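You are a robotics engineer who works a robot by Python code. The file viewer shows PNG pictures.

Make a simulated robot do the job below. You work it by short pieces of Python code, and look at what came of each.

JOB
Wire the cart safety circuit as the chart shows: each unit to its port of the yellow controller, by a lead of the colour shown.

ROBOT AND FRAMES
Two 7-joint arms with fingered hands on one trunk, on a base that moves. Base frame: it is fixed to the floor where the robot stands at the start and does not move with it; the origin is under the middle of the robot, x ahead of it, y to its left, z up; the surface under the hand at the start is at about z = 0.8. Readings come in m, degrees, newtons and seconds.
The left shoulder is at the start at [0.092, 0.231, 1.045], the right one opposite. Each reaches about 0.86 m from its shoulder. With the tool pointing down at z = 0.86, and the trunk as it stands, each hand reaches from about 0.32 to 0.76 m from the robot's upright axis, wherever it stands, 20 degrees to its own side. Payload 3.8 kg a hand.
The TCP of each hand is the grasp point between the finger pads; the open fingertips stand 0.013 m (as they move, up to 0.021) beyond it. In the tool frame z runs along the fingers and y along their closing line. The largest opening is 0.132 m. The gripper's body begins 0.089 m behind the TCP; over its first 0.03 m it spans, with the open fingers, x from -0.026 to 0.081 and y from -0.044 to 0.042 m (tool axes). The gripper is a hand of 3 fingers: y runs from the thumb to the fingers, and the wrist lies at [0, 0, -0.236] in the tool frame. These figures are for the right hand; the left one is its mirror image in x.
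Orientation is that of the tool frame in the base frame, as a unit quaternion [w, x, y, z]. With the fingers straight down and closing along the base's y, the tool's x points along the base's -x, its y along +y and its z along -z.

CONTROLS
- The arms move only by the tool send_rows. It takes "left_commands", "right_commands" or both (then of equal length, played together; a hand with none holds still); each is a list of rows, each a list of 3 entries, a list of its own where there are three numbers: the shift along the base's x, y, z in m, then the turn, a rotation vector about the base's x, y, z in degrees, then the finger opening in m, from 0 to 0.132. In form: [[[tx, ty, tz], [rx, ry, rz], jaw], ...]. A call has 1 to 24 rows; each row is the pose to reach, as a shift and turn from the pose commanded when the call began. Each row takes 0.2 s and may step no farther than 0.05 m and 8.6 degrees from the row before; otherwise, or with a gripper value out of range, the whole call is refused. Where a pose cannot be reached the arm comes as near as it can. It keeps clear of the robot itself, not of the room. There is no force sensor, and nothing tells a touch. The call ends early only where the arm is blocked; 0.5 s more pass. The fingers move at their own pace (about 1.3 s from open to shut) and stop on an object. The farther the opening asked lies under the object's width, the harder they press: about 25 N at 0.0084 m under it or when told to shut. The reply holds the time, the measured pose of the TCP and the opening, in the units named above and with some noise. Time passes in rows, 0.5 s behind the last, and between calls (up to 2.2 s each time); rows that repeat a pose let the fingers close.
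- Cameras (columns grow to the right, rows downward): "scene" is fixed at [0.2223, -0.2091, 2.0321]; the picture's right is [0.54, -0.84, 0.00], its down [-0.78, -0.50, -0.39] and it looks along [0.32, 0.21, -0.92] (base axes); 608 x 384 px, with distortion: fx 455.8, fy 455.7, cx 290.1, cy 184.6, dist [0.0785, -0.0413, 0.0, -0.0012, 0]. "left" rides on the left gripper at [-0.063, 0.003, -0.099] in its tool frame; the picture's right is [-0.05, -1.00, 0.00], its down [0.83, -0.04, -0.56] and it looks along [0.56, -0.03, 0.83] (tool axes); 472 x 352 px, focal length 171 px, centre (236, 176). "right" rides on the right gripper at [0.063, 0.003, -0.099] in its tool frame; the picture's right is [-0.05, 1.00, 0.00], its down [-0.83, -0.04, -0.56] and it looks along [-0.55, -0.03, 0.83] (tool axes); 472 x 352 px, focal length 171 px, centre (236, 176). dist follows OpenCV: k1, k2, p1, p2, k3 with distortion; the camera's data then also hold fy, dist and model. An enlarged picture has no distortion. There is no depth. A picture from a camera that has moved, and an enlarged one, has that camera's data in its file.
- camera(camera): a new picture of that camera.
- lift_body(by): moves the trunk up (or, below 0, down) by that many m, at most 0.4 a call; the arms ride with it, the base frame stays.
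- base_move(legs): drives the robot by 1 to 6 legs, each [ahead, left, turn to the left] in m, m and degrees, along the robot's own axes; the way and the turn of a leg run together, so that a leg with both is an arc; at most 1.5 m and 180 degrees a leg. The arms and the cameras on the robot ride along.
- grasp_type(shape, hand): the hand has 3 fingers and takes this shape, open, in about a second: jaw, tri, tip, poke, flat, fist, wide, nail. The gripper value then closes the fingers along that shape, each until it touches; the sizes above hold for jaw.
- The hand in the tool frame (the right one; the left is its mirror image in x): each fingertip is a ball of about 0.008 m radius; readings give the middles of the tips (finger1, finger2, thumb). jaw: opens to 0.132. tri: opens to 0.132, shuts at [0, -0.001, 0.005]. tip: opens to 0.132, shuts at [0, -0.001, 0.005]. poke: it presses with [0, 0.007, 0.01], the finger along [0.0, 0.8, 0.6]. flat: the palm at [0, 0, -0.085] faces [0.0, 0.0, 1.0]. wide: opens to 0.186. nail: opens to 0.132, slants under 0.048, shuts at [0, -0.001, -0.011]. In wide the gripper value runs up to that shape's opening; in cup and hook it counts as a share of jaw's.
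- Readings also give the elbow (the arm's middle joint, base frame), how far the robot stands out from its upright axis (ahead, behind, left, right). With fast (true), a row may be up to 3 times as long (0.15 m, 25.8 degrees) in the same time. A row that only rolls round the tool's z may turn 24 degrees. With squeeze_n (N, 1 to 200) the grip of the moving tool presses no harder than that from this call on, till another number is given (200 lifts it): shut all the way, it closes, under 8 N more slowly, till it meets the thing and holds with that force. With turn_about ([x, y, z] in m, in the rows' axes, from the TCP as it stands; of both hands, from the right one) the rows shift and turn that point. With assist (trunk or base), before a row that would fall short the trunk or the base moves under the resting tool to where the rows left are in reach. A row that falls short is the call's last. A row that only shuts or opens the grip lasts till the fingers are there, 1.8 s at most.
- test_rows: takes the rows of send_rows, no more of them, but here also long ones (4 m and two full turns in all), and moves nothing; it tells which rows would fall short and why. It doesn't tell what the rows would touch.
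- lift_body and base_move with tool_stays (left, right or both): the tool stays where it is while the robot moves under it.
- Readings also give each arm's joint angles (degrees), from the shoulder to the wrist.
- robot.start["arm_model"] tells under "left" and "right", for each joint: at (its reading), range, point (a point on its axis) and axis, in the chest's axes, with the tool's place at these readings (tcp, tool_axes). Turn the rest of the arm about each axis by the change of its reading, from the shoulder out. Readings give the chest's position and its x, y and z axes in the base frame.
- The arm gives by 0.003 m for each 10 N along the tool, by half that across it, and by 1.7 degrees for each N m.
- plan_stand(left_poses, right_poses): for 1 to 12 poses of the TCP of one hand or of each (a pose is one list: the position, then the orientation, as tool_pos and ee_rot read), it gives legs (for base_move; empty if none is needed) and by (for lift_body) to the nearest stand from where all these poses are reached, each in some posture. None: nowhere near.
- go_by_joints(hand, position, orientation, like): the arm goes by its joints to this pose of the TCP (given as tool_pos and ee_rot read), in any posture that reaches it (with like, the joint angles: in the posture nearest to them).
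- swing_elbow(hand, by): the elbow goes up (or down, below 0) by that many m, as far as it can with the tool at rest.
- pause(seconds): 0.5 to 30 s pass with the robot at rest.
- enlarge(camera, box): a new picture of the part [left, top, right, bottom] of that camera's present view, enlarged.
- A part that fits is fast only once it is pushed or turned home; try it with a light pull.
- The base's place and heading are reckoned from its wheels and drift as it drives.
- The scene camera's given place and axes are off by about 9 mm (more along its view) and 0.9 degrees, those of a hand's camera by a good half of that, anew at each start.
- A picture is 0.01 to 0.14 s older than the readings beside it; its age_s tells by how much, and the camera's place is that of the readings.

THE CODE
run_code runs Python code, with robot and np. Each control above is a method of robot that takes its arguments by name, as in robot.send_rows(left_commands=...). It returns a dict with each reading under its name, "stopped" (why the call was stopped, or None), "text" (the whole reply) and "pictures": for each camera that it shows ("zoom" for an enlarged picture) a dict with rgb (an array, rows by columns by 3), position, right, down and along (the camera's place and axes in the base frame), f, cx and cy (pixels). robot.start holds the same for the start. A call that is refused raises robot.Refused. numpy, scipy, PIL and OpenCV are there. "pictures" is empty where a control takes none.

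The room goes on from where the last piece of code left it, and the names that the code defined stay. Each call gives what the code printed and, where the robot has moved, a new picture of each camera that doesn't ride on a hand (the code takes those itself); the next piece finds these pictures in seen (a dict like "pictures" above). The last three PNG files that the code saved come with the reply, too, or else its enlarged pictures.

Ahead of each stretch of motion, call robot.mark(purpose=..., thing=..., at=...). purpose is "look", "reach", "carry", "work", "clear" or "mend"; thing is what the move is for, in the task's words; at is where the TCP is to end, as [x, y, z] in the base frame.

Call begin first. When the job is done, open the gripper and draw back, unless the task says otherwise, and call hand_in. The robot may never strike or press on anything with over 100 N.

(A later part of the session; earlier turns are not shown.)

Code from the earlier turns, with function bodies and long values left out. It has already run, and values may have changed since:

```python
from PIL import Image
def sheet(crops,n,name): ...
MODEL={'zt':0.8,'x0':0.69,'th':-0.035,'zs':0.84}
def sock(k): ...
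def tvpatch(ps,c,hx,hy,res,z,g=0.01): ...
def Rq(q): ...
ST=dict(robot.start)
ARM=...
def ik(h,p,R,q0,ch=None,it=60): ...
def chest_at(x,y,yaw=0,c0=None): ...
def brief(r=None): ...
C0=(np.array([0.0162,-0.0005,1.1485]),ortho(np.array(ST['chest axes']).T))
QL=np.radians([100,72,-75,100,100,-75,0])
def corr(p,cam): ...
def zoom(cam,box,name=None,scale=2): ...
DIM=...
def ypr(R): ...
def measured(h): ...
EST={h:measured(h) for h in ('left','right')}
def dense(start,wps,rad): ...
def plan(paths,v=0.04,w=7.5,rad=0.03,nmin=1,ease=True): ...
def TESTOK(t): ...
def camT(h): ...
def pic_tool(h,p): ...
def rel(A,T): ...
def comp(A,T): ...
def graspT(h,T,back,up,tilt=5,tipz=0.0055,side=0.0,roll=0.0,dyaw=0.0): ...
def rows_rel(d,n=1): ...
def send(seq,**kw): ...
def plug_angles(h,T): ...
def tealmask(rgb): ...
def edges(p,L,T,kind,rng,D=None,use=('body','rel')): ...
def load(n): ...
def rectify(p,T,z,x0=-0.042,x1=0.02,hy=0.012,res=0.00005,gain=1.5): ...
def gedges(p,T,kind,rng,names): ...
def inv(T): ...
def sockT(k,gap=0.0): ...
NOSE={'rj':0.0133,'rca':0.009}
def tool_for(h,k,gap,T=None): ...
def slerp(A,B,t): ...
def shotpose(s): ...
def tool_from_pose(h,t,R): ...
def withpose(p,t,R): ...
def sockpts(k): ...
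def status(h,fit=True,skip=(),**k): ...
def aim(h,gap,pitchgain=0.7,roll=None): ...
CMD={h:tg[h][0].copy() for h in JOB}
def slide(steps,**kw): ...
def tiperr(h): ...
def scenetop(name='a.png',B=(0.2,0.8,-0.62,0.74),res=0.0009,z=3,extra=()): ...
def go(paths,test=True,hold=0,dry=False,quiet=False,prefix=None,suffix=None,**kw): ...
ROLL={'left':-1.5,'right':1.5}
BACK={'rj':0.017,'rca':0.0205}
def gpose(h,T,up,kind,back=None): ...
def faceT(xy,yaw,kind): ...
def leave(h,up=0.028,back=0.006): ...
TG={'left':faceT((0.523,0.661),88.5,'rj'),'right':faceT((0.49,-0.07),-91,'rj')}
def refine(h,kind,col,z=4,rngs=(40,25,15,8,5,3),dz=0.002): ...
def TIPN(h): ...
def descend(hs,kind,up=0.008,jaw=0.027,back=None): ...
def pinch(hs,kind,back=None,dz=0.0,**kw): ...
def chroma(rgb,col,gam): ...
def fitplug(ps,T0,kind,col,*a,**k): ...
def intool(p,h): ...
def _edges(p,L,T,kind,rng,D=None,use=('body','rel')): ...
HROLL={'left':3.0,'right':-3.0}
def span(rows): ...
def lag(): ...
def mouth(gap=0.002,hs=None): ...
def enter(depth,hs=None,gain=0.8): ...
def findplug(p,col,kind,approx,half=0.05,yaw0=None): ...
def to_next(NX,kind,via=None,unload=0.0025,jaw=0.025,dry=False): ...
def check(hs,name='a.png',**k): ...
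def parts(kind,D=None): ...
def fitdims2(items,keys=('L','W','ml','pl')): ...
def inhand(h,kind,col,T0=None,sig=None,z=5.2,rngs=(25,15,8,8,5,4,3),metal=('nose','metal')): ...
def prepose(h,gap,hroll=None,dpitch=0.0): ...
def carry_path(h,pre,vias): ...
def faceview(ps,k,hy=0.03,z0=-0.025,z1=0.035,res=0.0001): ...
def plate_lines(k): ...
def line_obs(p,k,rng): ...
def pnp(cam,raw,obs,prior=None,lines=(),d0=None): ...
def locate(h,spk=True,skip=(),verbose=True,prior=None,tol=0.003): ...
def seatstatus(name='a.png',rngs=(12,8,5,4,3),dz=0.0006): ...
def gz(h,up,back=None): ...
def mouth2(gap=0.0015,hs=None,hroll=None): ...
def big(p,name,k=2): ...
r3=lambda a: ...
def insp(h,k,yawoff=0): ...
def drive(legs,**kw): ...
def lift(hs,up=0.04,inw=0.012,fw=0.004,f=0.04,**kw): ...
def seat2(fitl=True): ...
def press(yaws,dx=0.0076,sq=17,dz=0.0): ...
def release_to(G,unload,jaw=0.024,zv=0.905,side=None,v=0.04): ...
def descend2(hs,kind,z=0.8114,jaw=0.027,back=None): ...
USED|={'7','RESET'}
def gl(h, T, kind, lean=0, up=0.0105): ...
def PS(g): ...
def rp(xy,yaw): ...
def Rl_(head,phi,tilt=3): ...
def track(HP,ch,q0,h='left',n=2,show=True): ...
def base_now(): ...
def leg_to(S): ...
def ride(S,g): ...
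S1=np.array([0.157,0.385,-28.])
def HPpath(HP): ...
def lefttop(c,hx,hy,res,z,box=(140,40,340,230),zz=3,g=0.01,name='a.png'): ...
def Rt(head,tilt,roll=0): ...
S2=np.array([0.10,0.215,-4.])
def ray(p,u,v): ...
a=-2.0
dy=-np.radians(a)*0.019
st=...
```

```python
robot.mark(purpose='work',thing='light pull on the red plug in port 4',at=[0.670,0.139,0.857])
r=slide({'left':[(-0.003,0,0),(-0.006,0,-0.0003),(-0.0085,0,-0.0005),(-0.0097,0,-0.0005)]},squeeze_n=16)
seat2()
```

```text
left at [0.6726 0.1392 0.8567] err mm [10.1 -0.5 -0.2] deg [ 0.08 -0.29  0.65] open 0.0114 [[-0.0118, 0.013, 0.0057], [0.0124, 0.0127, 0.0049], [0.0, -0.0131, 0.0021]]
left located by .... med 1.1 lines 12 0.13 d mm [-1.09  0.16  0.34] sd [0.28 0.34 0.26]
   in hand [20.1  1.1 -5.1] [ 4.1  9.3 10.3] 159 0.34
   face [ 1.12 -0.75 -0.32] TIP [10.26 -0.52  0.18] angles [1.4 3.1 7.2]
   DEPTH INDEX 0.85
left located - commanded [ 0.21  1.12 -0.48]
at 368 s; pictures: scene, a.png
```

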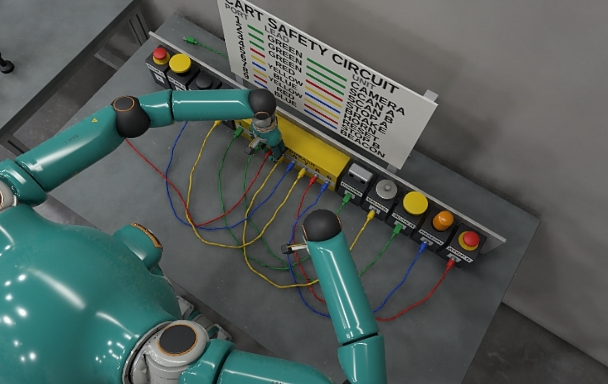

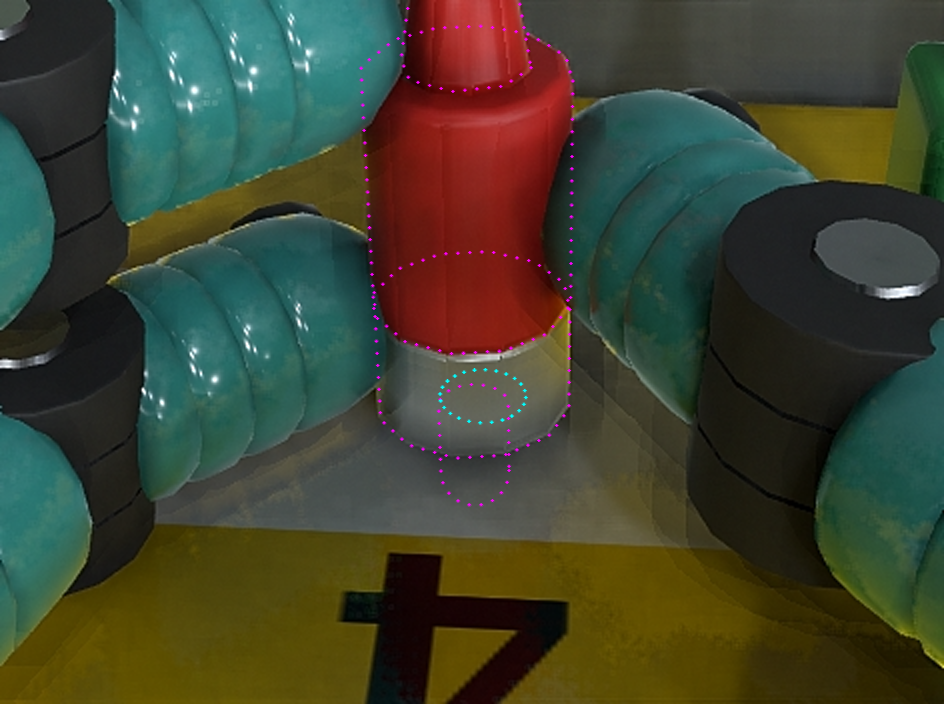

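```python
USED|={'4'}
BACK['rca']=0.0187
TG['left']=faceT((0.547,0.647),58,'rca')
g=gpose('left',TG['left'],0.05,'rca')
print(g[0])
robot.mark(purpose='reach',thing='other plug of the red lead',at=g[0].tolist())
r=release_to({'left':g},{'left':0.001},jaw=0.021,zv=0.915,side={'left':0.0005})
pl=lefttop((0.54,0.62),0.09,0.09,0.0003,MODEL['zt']+0.0075)
```

```text
[0.5368 0.631  0.8537]
left 18 rows; at [0.537  0.6336 0.8554] err mm [0.2 2.7 1.7] deg [-0.36  0.62  0.15] open 0.0265
at 373 s; pictures: scene, a.png
```

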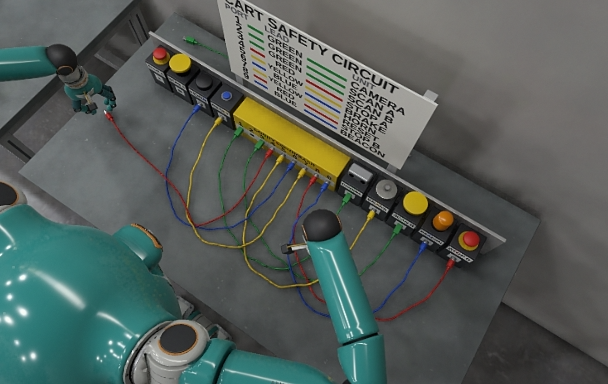

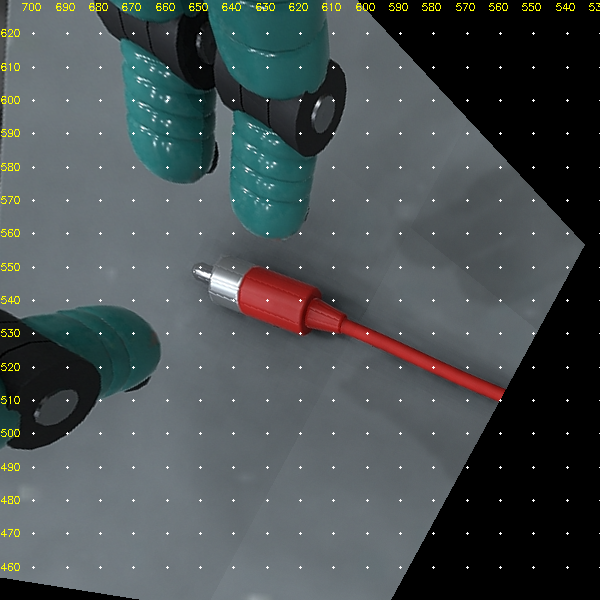

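```python
JOB={'left':'STOPA'}
TG['left']=faceT((0.547,0.646),67,'rca')
im=refine('left','rca','R',rngs=(20,12,8,5,3))
sheet([im],1,'a.png')
```

```text
left plug [0.5462 0.6432 0.8062] yaw 69.6 156 0.26 tips in plug frame mm [[-28.4, -13.1, 44.0], [-4.8, -17.9, 44.3], [-8.0, 27.1, 44.7]]
at 373 s; pictures: a.png
```

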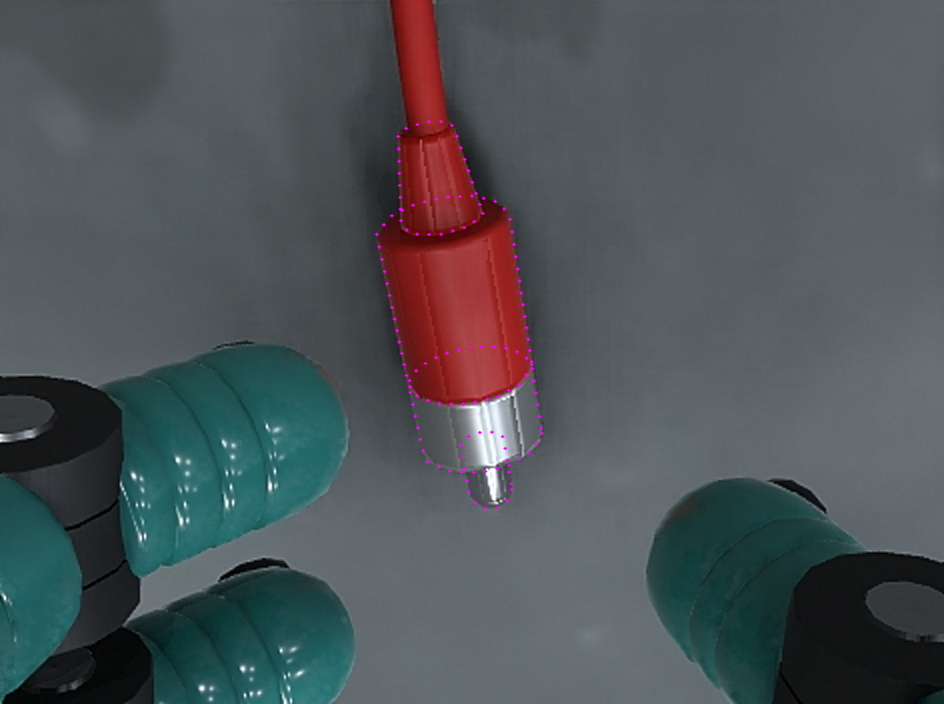

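```python
g=gpose('left',TG['left'],0.008,'rca')
robot.mark(purpose='reach',thing='other plug of the red lead',at=[float(g[0][0]),float(g[0][1]),0.811])
r=descend2(['left'],'rca',z=0.811)
im=refine('left','rca','R',rngs=(20,12,8,5,3))
sheet([im],1,'a.png'); print(EST['left'][0],CMD['left'])
```

```text
left 6 rows; at [0.5407 0.6244 0.8151] err mm [ 1.3 -1.1  4.1] deg [ 0.22 -0.21 -0.13] open 0.0277
left plug [0.5467 0.6443 0.8051] yaw 69.8 166 0.42 tips in plug frame mm [[-33.0, -22.8, 4.5], [-9.0, -22.9, 5.2], [-20.8, 21.9, 5.0]]
[0.5402 0.6242 0.8152] [0.5394 0.6254 0.811 ]
at 374 s; pictures: scene, a.png
```

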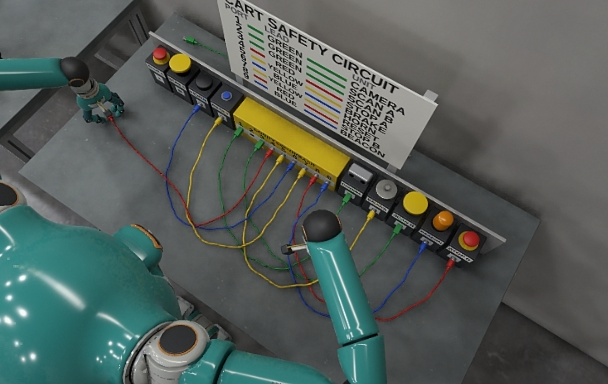

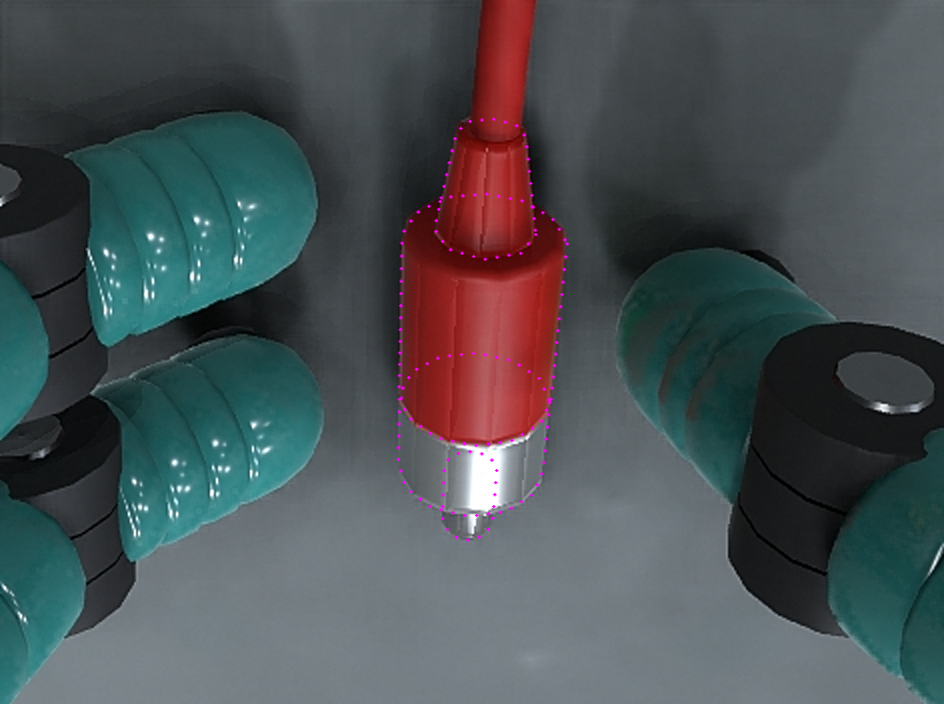

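```python
print(ST['left_fingertips'])
ims=pinch(['left'],'rca',dz=-0.0025,squeeze_n=10)
sheet(ims,1,'a.png')
```

```text
[[-0.0113, 0.0223, 0.0056], [0.0115, 0.0212, 0.0054], [0.0002, -0.0229, 0.0043]]
left correction [-0.2  2.4 -2.5]
left at [0.5418 0.6249 0.8126] err mm [ 1.7 -1.7 -0.1] deg [-0.47 -0.57  0.09] open 0.0198 [[-0.0118, 0.0136, 0.003], [0.0124, 0.0131, 0.0037], [0.0004, -0.0142, 0.0009]]
left in hand [19.   0.7 -6.3] [ 2.9  1.2 -4.4] 167 0.24 tips [[-31.1, -13.0, 1.9], [-7.0, -13.8, 2.7], [-17.7, 13.9, 6.9]]
at 375 s; pictures: scene, a.png
```

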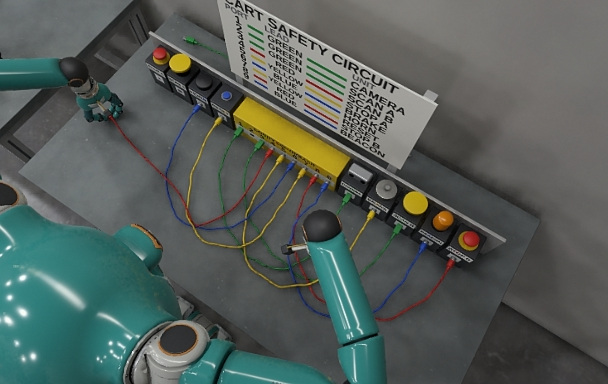

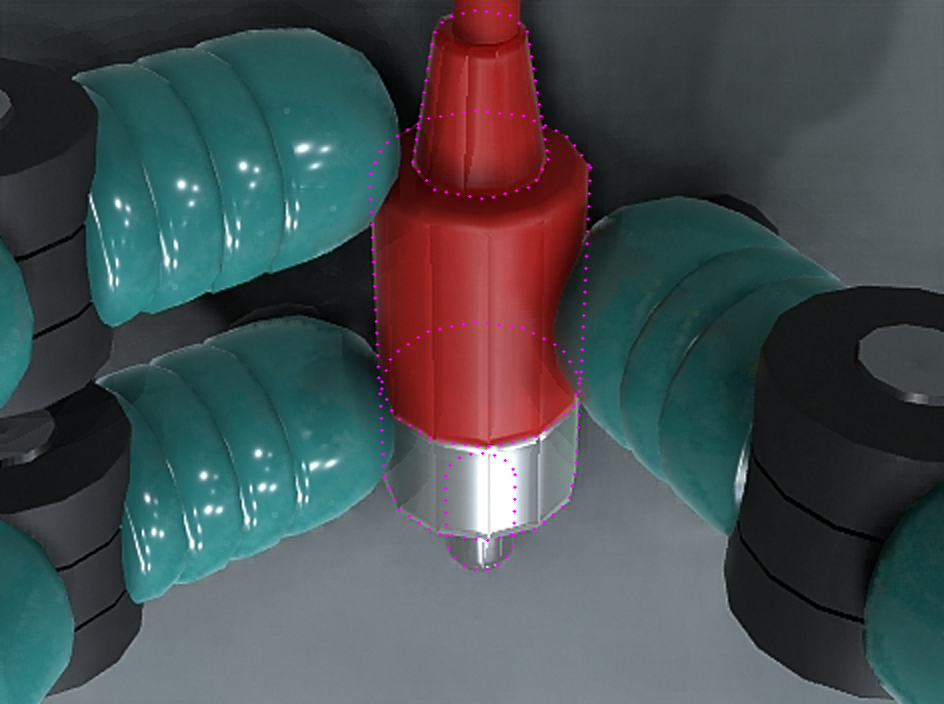

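```python
robot.mark(purpose='carry',thing='red plug to STOP A',at=(sock('STOPA')+[-0.035,0,0.006]).tolist())
r=lift(['left'],up=0.045,inw=0.012,fw=0.004)
check(['left'])
print(ST['left_fingertips'])
```

```text
left 7 rows; at [0.5431 0.6148 0.8524] err mm [-0.2 -1.  -1.1] deg [-0.32 -0.59  0.37] open 0.0159
left in hand [20.1  1.1 -8.2] [  3.2   2.7 -10.8] 165 0.39 open 0.0159 tips [[-32.6, -14.8, 2.1], [-7.9, -14.6, 3.3], [-19.1, 12.5, 9.4]]
[[-0.0122, 0.0149, 0.0039], [0.0124, 0.0131, 0.0037], [-0.0003, -0.014, 0.0022]]
at 377 s; pictures: scene, a.png
```

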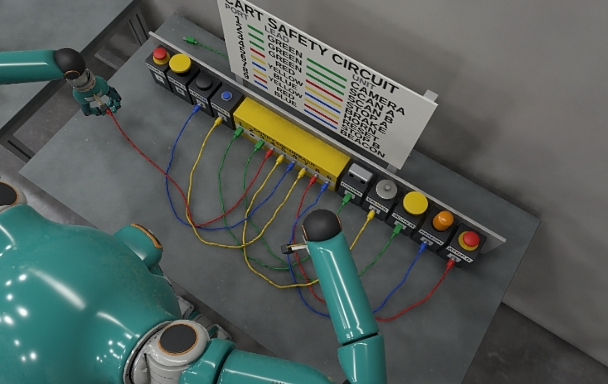

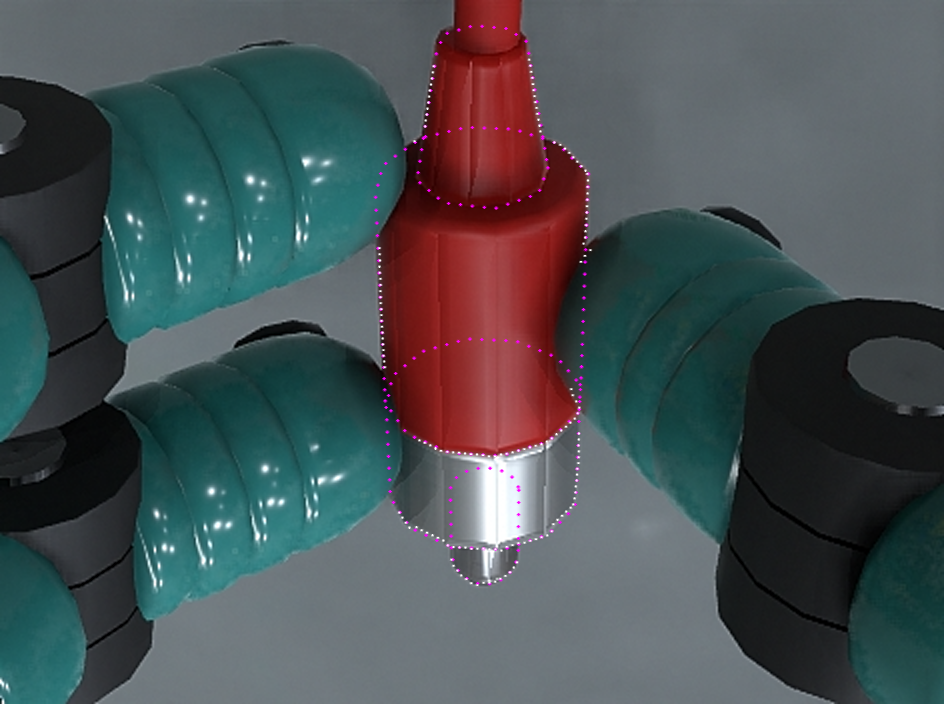

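```python
pre=prepose('left',0.008)
print(pre[0],HROLL)
P={'left':carry_path('left',pre,[(0.580,0.585,0.866,0.5)])}
r=go(P,v=0.02,w=6.0,rad=0.03)
im=status('left'); sheet([im],1,'a.png')
```

```text
[0.671  0.5554 0.8594] {'left': 3.0, 'right': -3.0}
left 16 rows; at [0.6715 0.5534 0.8572] err mm [ 0.5 -2.  -2.3] deg [ 0.   -0.01 -0.01] open 0.0142
left located by STOPA .......... med 1.3 lines 30 0.10 d mm [-1.16  1.49 -0.18] sd [0.23 0.14 0.14]
   in hand [20.2  1.6 -8.4] [ 4.6  4.3 -7. ] 150 0.37
   face [-17.82   0.5   -2.36] TIP [-8.67  0.76 -2.1 ] angles [  1.6   1.6 -10. ]
at 381 s; pictures: scene, a.png
```

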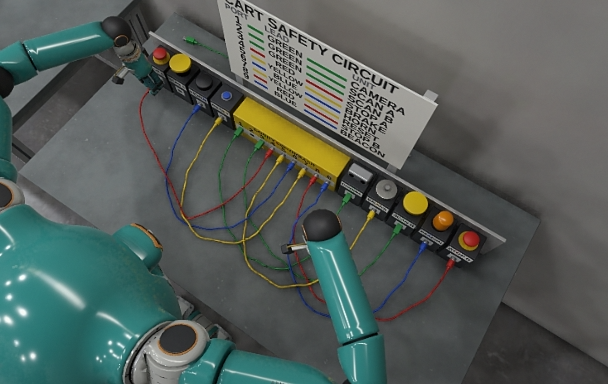

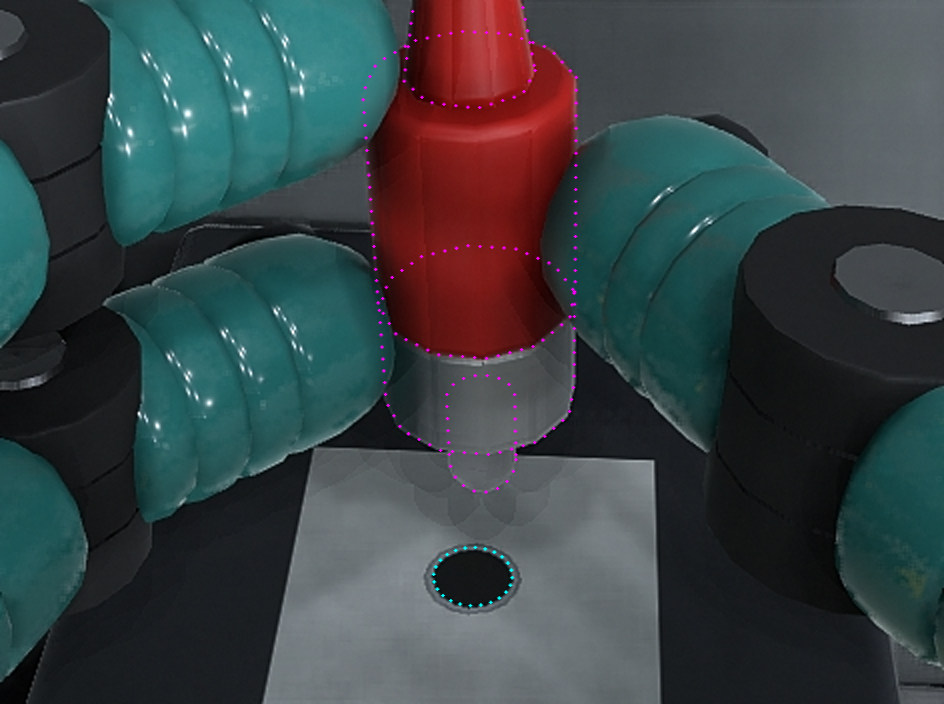

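```python
r=mouth(0.0018)
im=status('left'); sheet([im],1,'a.png'); lag()
```

```text
left at [0.678  0.5536 0.8605] err mm [ 1.  -0.8  1.2] deg [-0.05  0.12 -0.09] open 0.0142 [[-0.0114, 0.0128, 0.0053], [0.0121, 0.0136, 0.0056], [-0.0003, -0.014, 0.0022]]
left located by .......... med 0.9 lines 27 0.13 d mm [-0.01  1.41 -0.65] sd [0.23 0.14 0.14]
   in hand [20.1  1.5 -8.2] [ 4.5  4.4 -5.6] 145 0.28
   face [-10.37   0.25   0.23] TIP [-1.22  0.49  0.48] angles [ 1.5  1.6 -8.6]
left located - commanded [-0.09  0.56 -1.78]
at 382 s; pictures: scene, a.png
```

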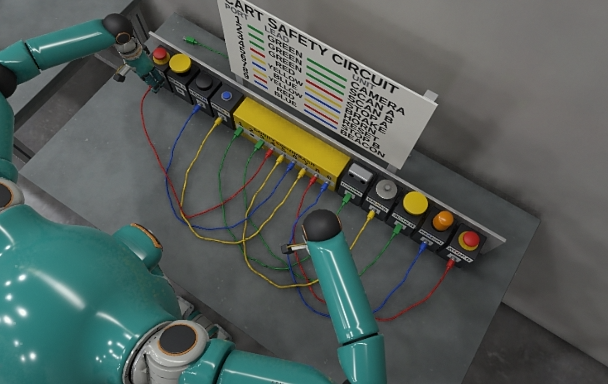

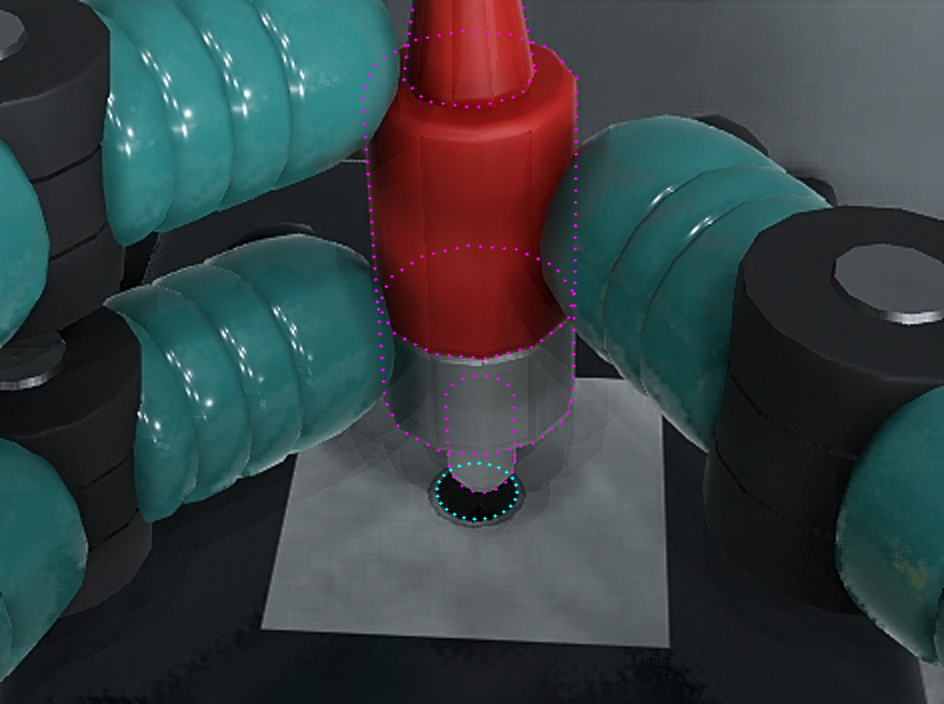

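```python
robot.mark(purpose='work',thing='red plug into STOP A',at=[0.689,0.553,0.860])
r=enter(0.009,gain=0.75)
seat2()
```

```text
left at [0.6848 0.5526 0.8598] err mm [-3.1 -1.5  0.4] deg [ 0.06  0.23 -0.14] open 0.0112 [[-0.0114, 0.0128, 0.0053], [0.0118, 0.0122, 0.0053], [-0.0002, -0.0131, 0.0023]]
left located by .......... med 0.9 lines 15 0.27 d mm [-0.14  0.65  0.42] sd [0.23 0.16 0.16]
   in hand [18.8  2.  -8.8] [ 7.3  4.2 -5.9] 121 0.45
   face [-4.75 -0.47 -0.14] TIP [4.38 0.21 0.01] angles [ 4.2  0.9 -8.8]
   DEPTH INDEX -4.87
left located - commanded [-3.33 -0.29 -1.24]
at 383 s; pictures: scene, a.png
```

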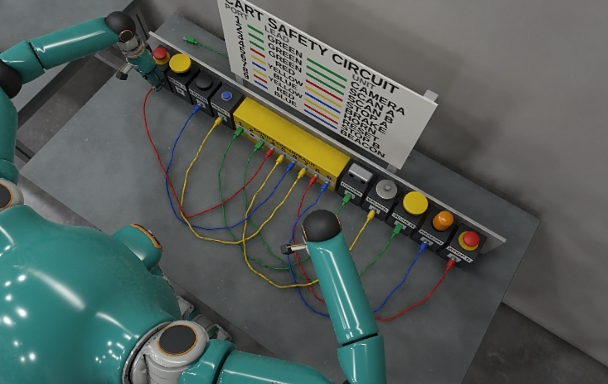

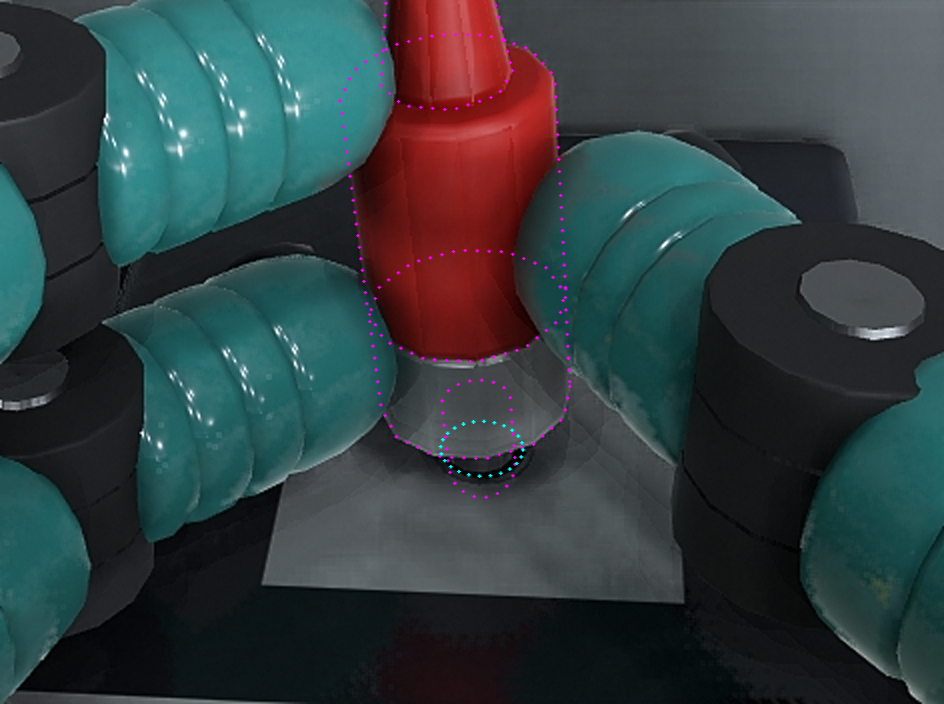

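```python
a=-2.5; dy=-np.radians(a)*0.019+0.0011
st=[(x*0.0078,f*dy,-0.0003*f,0,r3(f*a)) for x,f in ((0.02,0.33),(0.22,0.67),(0.5,1),(0.78,1),(1,1))]
r=slide({'left':st},squeeze_n=14)
seat2()
```

```text
left at [0.6915 0.5534 0.8601] err mm [-1.1 -1.6  0.4] deg [-0.11  0.17  0.35] open 0.0105 [[-0.0114, 0.0128, 0.0053], [0.0118, 0.0122, 0.0053], [-0.0003, -0.0124, 0.0035]]
left located by .......... med 0.9 lines 7 0.13 d mm [-0.92  0.93  0.48] sd [0.25 0.31 0.21]
   in hand [18.6  1.2 -8.9] [ 5.3  4.4 -5.5] 121 0.44
   face [ 0.68  0.02 -0.39] TIP [ 9.83  0.04 -0.22] angles [ 0.1  1.1 -8.6]
   DEPTH INDEX 0.34
left located - commanded [-5.36 -0.25 -1.01]
at 384 s; pictures: scene, a.png
```

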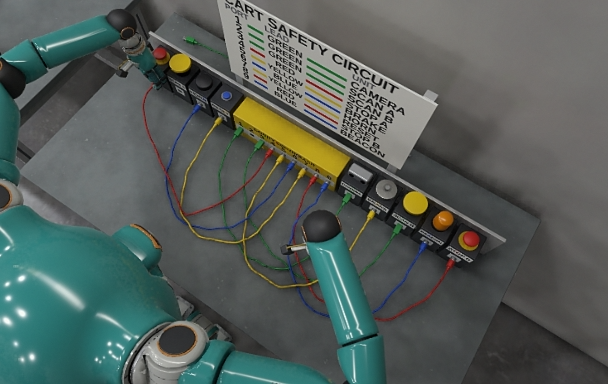

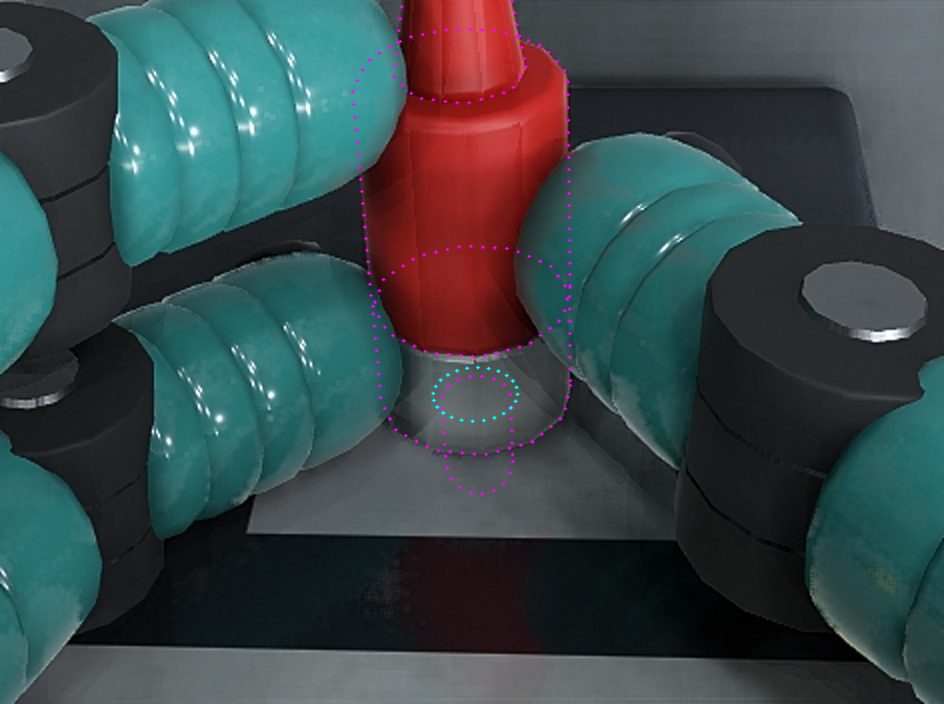

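```python
r=slide({'left':[(0.001,0,0),(0.002,0,0)]},squeeze_n=16)
seat2()
```

```text
left at [0.6913 0.5535 0.8605] err mm [-1.2 -1.5  0.7] deg [-0.06  0.29 -0.27] open 0.0109 [[-0.0114, 0.0128, 0.0053], [0.0118, 0.0122, 0.0053], [-0.0003, -0.0124, 0.0035]]
left located by .......... med 0.6 lines 5 0.11 d mm [ 0.1   0.99 -0.43] sd [0.25 0.3  0.21]
   in hand [18.4  1.2 -8.9] [ 5.4  4.4 -5.4] 119 0.4
   face [ 0.82  0.06 -0.29] TIP [ 9.97  0.09 -0.17] angles [ 0.1  0.8 -8.5]
   DEPTH INDEX 0.57
left located - commanded [-7.05 -0.18 -0.84]
at 385 s; pictures: scene, a.png
```

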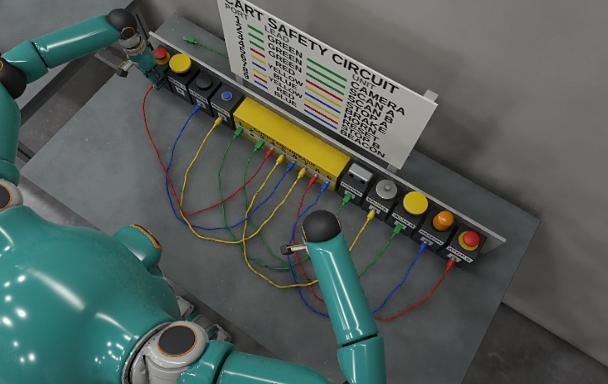

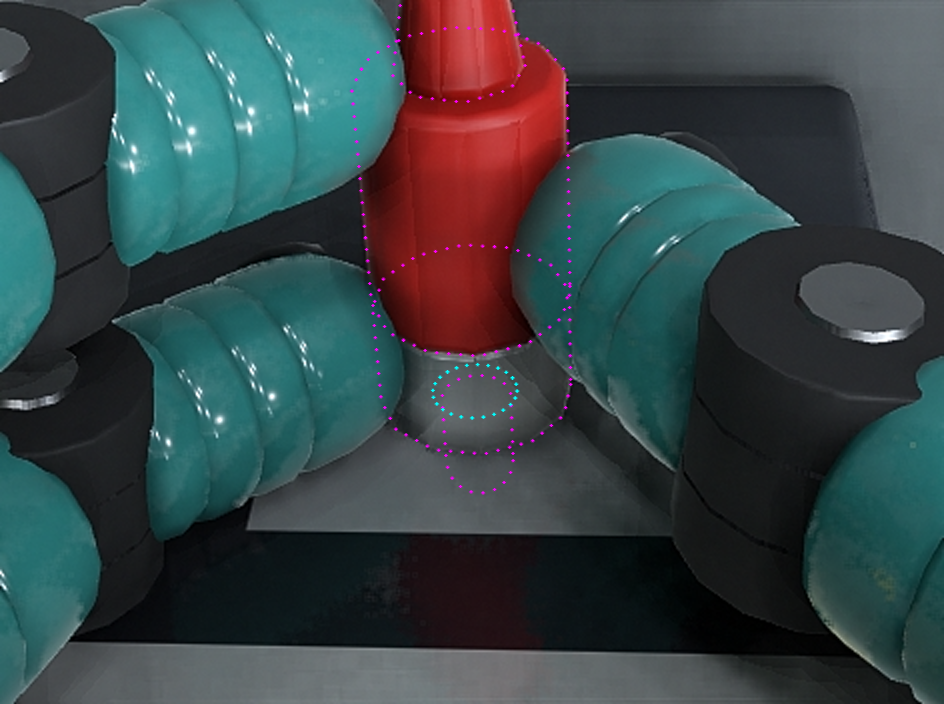

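```python
robot.mark(purpose='work',thing='light pull on the red plug in STOP A',at=[0.690,0.553,0.860])
r=slide({'left':[(-0.003,0,0),(-0.006,0,0),(-0.0078,0,0),(-0.0086,0,0)]},squeeze_n=15)
seat2()
T=scenetop('b.png',B=(0.6,1.05,-0.4,0.8),res=0.001)
```

```text
left at [0.6907 0.5542 0.8609] err mm [ 8.5 -1.3  0.9] deg [-0.14 -0.81 -0.06] open 0.0102 [[-0.0114, 0.0128, 0.0053], [0.0118, 0.0122, 0.0053], [-0.0003, -0.0124, 0.0035]]
left located by .......... med 0.9 lines 6 0.17 d mm [-0.84  0.54  0.41] sd [0.25 0.31 0.21]
   in hand [19.3  1.5 -9.2] [ 6.   4.4 -4.9] 116 0.45
   face [0.66 0.09 0.11] TIP [9.81 0.2  0.35] angles [ 0.7  1.5 -7.9]
   DEPTH INDEX 0.75
left located - commanded [ 0.43 -0.41 -0.31]
at 386 s; pictures: scene, a.png, b.png
```

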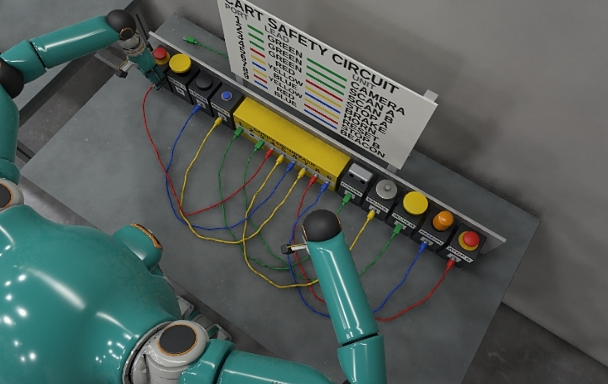

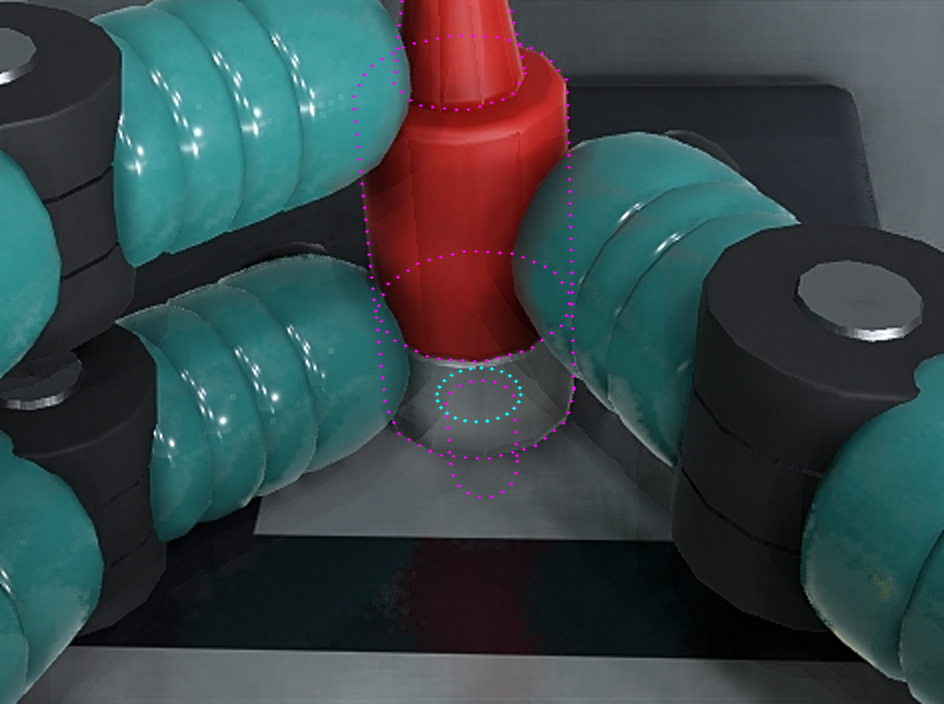

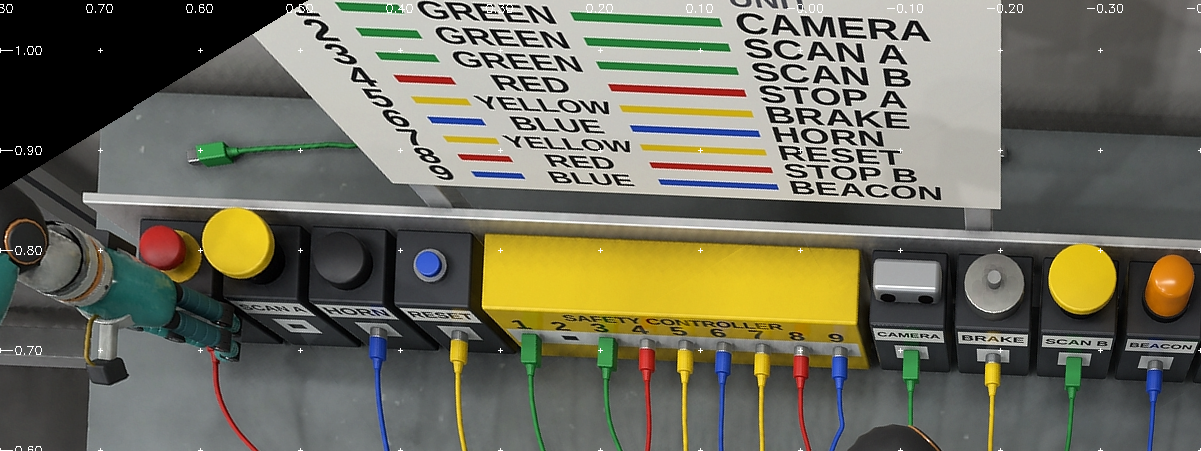

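```python
USED|={'STOPA'}
print(DIM, NOSE, ROLL)
for n in ['HP','HP1','HP2','S1','S2','C0']:
    if n in globals(): print(n,globals()[n])
brief()
```

```text
{'rj': {'L': 0.0274, 'W': 0.0151, 'H': 0.0145, 'nl': 0.0133, 'nw': 0.0115, 'nh': 0.008}, 'rca': {'L': np.float64(0.028766176657910283), 'W': np.float64(0.015015943218997465), 'ml': np.float64(0.009387542090231762), 'pl': np.float64(0.009154958482387546), 'pw': 0.0054}} {'rj': 0.0133, 'rca': np.float64(0.009154958482387546)} {'left': -1.5, 'right': 1.5}
HP [((0.87, 0.487, 0.815), 86, 6), ((0.875, 0.49, 0.98), 86, 10), ((0.87, 0.5, 1.2), 86, 48), ((0.86, 0.52, 1.5), 88, 88), ((0.83, 0.53, 1.77), 90, 118), ((0.68, 0.53, 1.77), 92, 105), ((0.53, 0.52, 1.75), 95, 88), ((0.5, 0.5, 1.58), 100, 50), ((0.51, 0.62, 1.47), 98, 35), ((0.54, 0.78, 1.3), 90, 15), ((0.58, 0.66, 1.05), 45, 5), ((0.63, 0.57, 0.9), 5, 0)]
S1 [  0.157   0.385 -28.   ]
S2 [ 0.1    0.215 -4.   ]
C0 (array([ 0.0162, -0.0005,  1.1485]), array([[ 0.9582,  0.    ,  0.2862],
       [ 0.    ,  1.    ,  0.    ],
       [-0.2862,  0.    ,  0.9582]]))
left [0.6859 0.5625 0.8616] open 0.0102 q [ 76  69 -62  74  90 -80 -72] elbow [0.39 0.67 1.13]
right [ 0.4677 -0.1311  0.9719] open 0.0276 q [ 72  92 -48 125  96 -90   4] elbow [ 0.24 -0.33  1.21]
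base [0.0994, 0.2169, -3.0] chest [0.1097, 0.2138, 1.1562] [0.9635, -0.0551, -0.262] trunk [-0.45, 0.032] t 386.0 stopped None
at 386 s; pictures: none, as the robot has not moved
```

```python
p=corr(zoom('scene',[165,20,245,70]),'scene') if True else None
print(p['rgb'].shape)
Image.fromarray(p['rgb']).resize((p['rgb'].shape[1]*2,p['rgb'].shape[0]*2),Image.LANCZOS).save('a.png')
TG3=findplug(p,'G','rj',(0.897,0.585),half=0.05)
im=tvpatch([p],(0.897,0.57),0.06,0.09,0.00025,MODEL['zt']+0.0075,g=0.01); Image.fromarray(im).save('b.png')
```

```text
(384, 608, 3)
found G [0.8924 0.5972 0.8054] yaw 98.1 72 0.07
at 386 s; pictures: a.png, b.png
```

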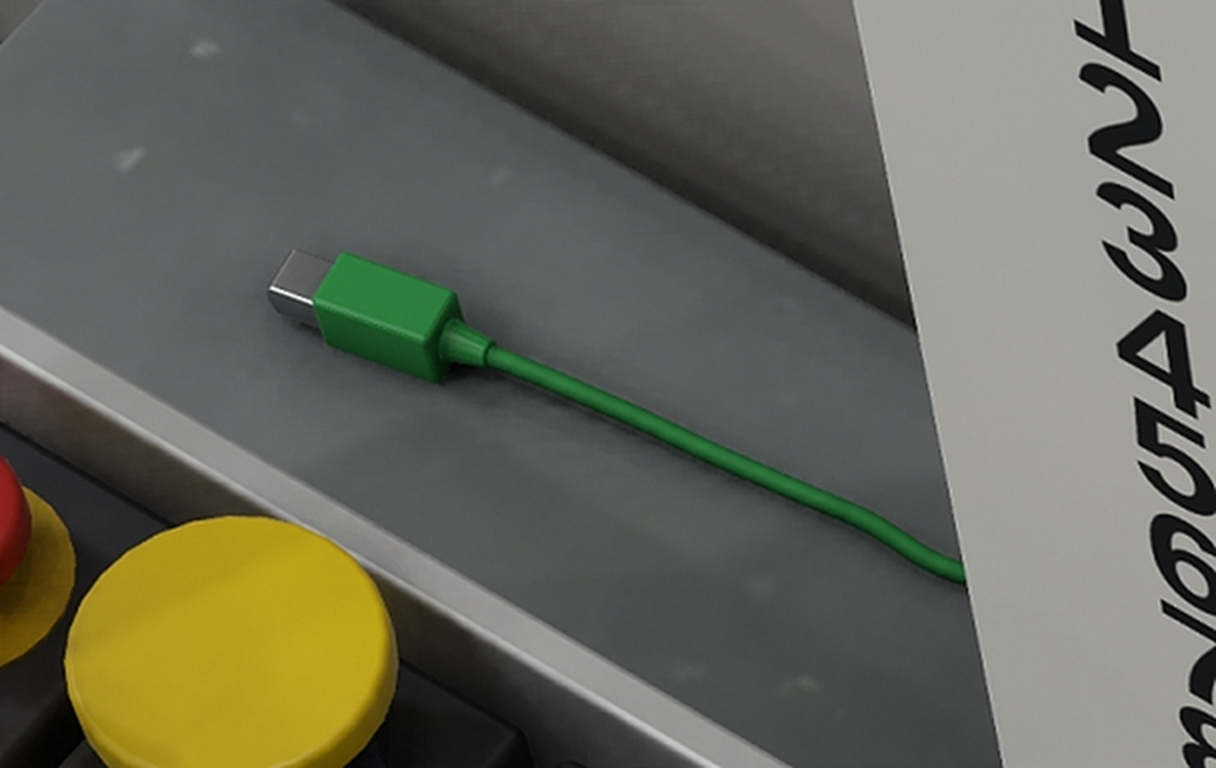

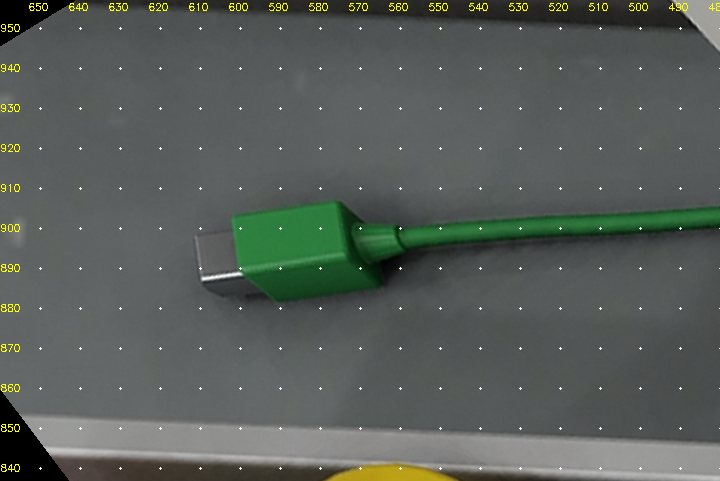

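```python
print(np.round(np.degrees(ARM['left']['rg'])), np.round(np.degrees(QL)))
ch1=chest_at(*S1,C0); ch2=chest_at(*S2,C0)
qn=np.radians(ST['left_joint angles'])
A=EST['left']
# release path at present stand
g=(np.array([0.885,0.578,1.03]),Rl_(98,8)); pr=ride(S1,g); print(pr[0],ypr(pr[1]))
q,w=track([(A[0],-5,-3),(A[0]+[-0.03,0.01,0.05],0,0),((0.62,0.62,0.98),60,4),(pr[0],122,8)],ch2,qn)
print()
HP=[((0.885,0.578,1.03),98,8),((0.893,0.578,0.86),98,8),((0.895,0.578,0.812),98,8),((0.89,0.58,0.98),96,12),((0.88,0.585,1.2),92,46),((0.865,0.59,1.5),88,88),((0.84,0.60,1.76),85,118)]
q1,w=track(HP,ch1,q)
```

```text
[[ -66.  170.]
 [ -23.  147.]
 [-147.  147.]
 [   2.  144.]
 [-164.  164.]
 [-115.  115.]
 [-172.  172.]] [100.  72. -75. 100. 100. -75.   0.]
[0.6845 0.6911 1.03  ] [122.623    2.9708 171.9892]
[0.69 0.55 0.86] [ 83.  71. -72.  80.  88. -78. -63.] err 0.0000 m 37 elbow [0.41 0.67 1.15]
[0.67 0.56 0.89] [ 86.  76. -74.  85.  92. -78. -60.] err 0.0000 m 37 elbow [0.4  0.68 1.17]
[0.66 0.56 0.91] [ 88.  81. -74.  89.  95. -79. -58.] err 0.0000 m 36 elbow [0.38 0.7  1.19]
[0.64 0.59 0.95] [ 90.  88. -74.  92.  98. -81. -30.] err 0.0000 m 34 elbow [0.35 0.71 1.21]
[0.62 0.62 0.98] [ 92.  94. -73.  96. 100. -83.  -2.] err 0.0000 m 32 elbow [0.32 0.73 1.23]
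[0.65 0.66 1.  ] [ 97.  91. -75.  85.  98. -86.  21.] err 0.0000 m 29 elbow [0.34 0.72 1.23]
[0.68 0.69 1.03] [103.  85. -81.  70.  95. -90.  44.] err 0.0000 m 25 elbow [0.37 0.7  1.24]

[0.88 0.58 1.03] [104.  85. -82.  70.  96. -90.  44.] err 0.0000 m 25 elbow [0.6  0.71 1.24]
[0.89 0.58 0.94] [ 92.  83. -78.  72.  93. -81.  46.] err 0.0000 m 34 elbow [0.6  0.72 1.2 ]
[0.89 0.58 0.86] [ 80.  78. -73.  69.  89. -74.  47.] err 0.0000 m 41 elbow [0.61 0.71 1.16]
[0.89 0.58 0.84] [ 76.  76. -70.  67.  87. -73.  46.] err 0.0000 m 42 elbow [0.61 0.71 1.14]
[0.9  0.58 0.81] [ 73.  74. -68.  65.  85. -71.  46.] err 0.0000 m 44 elbow [0.61 0.7  1.12]
[0.89 0.58 0.9 ] [ 80.  81. -69.  73.  87. -77.  48.] err 0.0000 m 38 elbow [0.6  0.72 1.17]
[0.89 0.58 0.98] [ 92.  86. -73.  76.  90. -83.  47.] err 0.0000 m 32 elbow [0.59 0.73 1.21]
[0.88 0.58 1.09] [100.  96. -71.  93.  80. -83.  54.] err 0.0000 m 32 elbow [0.56 0.77 1.25]
[0.88 0.58 1.2 ] [106. 102. -64. 101.  71. -84.  55.] err 0.0000 m 31 elbow [0.53 0.79 1.26]
[0.87 0.59 1.35] [112. 102. -54. 102.  60. -85.  51.] err 0.0000 m 30 elbow [0.53 0.79 1.27]
[0.86 0.59 1.5 ] [116.  97. -44.  95.  46. -79.  43.] err 0.0000 m 36 elbow [0.54 0.77 1.29]
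[0.85 0.6  1.63] [123.  85. -34.  81.  34. -72.  29.] err 0.0000 m 43 elbow [0.57 0.71 1.31]
[0.84 0.6  1.76] [135.  68. -22.  57.  19. -56.  10.] err 0.0000 m 35 elbow [0.57 0.63 1.36]
at 386 s; pictures: none, as the robot has not moved
```

```python
def margq(p,R,q0,ch):
    q,e,P=ik('left',np.array(p,float),R,q0,ch,it=40); lo,hi=ARM['left']['rg'].T
    m=np.degrees(np.minimum(q-lo,hi-q)); m[3]=min(144-np.degrees(q[3]),(np.degrees(q[3])-30)/1.5)
    return (m.min() if e<0.002 else -e*1000),q
for p in [(0.45,0.66,1.66),(0.45,0.64,1.58),(0.47,0.55,1.48),(0.47,0.45,1.35),(0.48,0.33,1.18)]:
    print(p); phs=[30,45,60,75,90,105,120,135,150,165]
    print('  lay\\phi',phs)
    for lay in (-15,-30,-45,-60,-75,-90):
        print('  %4d   '%lay,' '.join('%4.0f'%max(-99,margq(p,Rl_(lay+ph,ph),q1,ch2)[0]) for ph in phs))
```

```text
(0.45, 0.66, 1.66)
  lay\phi [30, 45, 60, 75, 90, 105, 120, 135, 150, 165]
   -15     -99  -99  -99  -99   11   27   37   29   29   36
   -30     -99  -99  -99  -99   10   33   43   32   29   34
   -45     -99  -99  -99  -99  -24   27   42   36   30   33
   -60     -99  -99  -99  -99  -95   17   36   41   32   33
   -75     -99  -99  -99  -99  -68    3   29   44   36   34
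   -90     -99  -99  -99  -99  -93  -26   20   38   41   36
(0.45, 0.64, 1.58)
  lay\phi [30, 45, 60, 75, 90, 105, 120, 135, 150, 165]
   -15     -99  -99  -99    4   26   30   21   14   16   23
   -30     -99  -99  -99    0   28   34   26   15   15   21
   -45     -99  -99  -99  -63   21   35   32   19   15   20
   -60     -99  -99  -99  -99   11   33   41   25   17   20
   -75     -99  -99  -99  -99  -27   25   42   32   21   21
   -90     -99  -99  -99  -99  -63   15   35   39   26   23
(0.47, 0.55, 1.48)
  lay\phi [30, 45, 60, 75, 90, 105, 120, 135, 150, 165]
   -15     -99  -39    9   25   26   10   -5  -38    2   11
   -30     -99  -76    6   24   33   15    1  -40  -10    9
   -45     -99  -99   -6   19   33   22    6  -29  -20    7
   -60     -99  -99  -74   10   28   31   13    1  -13    6
   -75     -99  -99  -99    0   20   37   22    7    1    6
   -90     -99  -99  -99  -82   11   29   31   15    6    7
(0.47, 0.45, 1.35)
  lay\phi [30, 45, 60, 75, 90, 105, 120, 135, 150, 165]
   -15       5   19   28   11  -39  -99  -99  -99   -8    8
   -30       2   15   27   18    0  -99  -99  -99  -56    5
   -45     -13    9   22   26    8  -81  -99  -99  -97    2
   -60     -42    2   14   28   18    0  -99  -99  -99    0
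   -75     -80  -30    6   20   28   10  -54  -99  -99   -6
   -90     -99  -91  -12   11   26   21    4  -75  -99  -11
(0.48, 0.33, 1.18)
  lay\phi [30, 45, 60, 75, 90, 105, 120, 135, 150, 165]
   -15      20    8  -55  -99  -99  -99  -18   12   24   26
   -30      25   15    1  -99  -99  -99  -99    4   18   28
   -45      24   23   10  -42  -99  -99  -99  -16   13   25
   -60      19   26   20    6  -78  -99  -99  -52    9   22
   -75      15   19   27   18    4  -79  -99  -54    6   20
   -90      10   13   19   29   16    3  -39  -26    7   19
at 386 s; pictures: none, as the robot has not moved
```

```python
KIND='rj'; COL='G'; JOB={'left':'2'}; TG['left']=TG3
gp=gl('left',TG3,'rj',4); print('grasp',gp[0],ypr(gp[1]))
gtop=(np.array([gp[0][0]-0.012,gp[0][1],1.02]),gp[1]); pr=ride(S1,gtop); print(pr[0])
A=EST['left']
robot.mark(purpose='clear',thing='red plug in STOP A',at=pr[0].tolist())
P={'left':[(A[0]+[-0.008,0.0,0.028],A[1],0.025),(np.array([0.642,0.590,0.95]),slerp(A[1],pr[1],0.25),0.025),(np.array([0.66,0.655,1.01]),slerp(A[1],pr[1],0.72),0.025),(pr[0],pr[1],0.025)]}
u=np.array([0.0006,0,0])
rows=go(P,prefix={'left':[(u,0.0),(u,0.024)]},v=0.04,w=8.1,rad=0.02,dry=True)
```

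```text
grasp [0.8947 0.5775 0.8142] [ 98.3638   2.9862 174.4925]
[0.6826 0.6897 1.02  ]
21 rows; test: every row is in reach
left fingertips at the last pose, as now bent (base frame): [[0.694, 0.695, 1.014], [0.68, 0.714, 1.015], [0.667, 0.691, 1.014]]
at 386 s; pictures: scene
```

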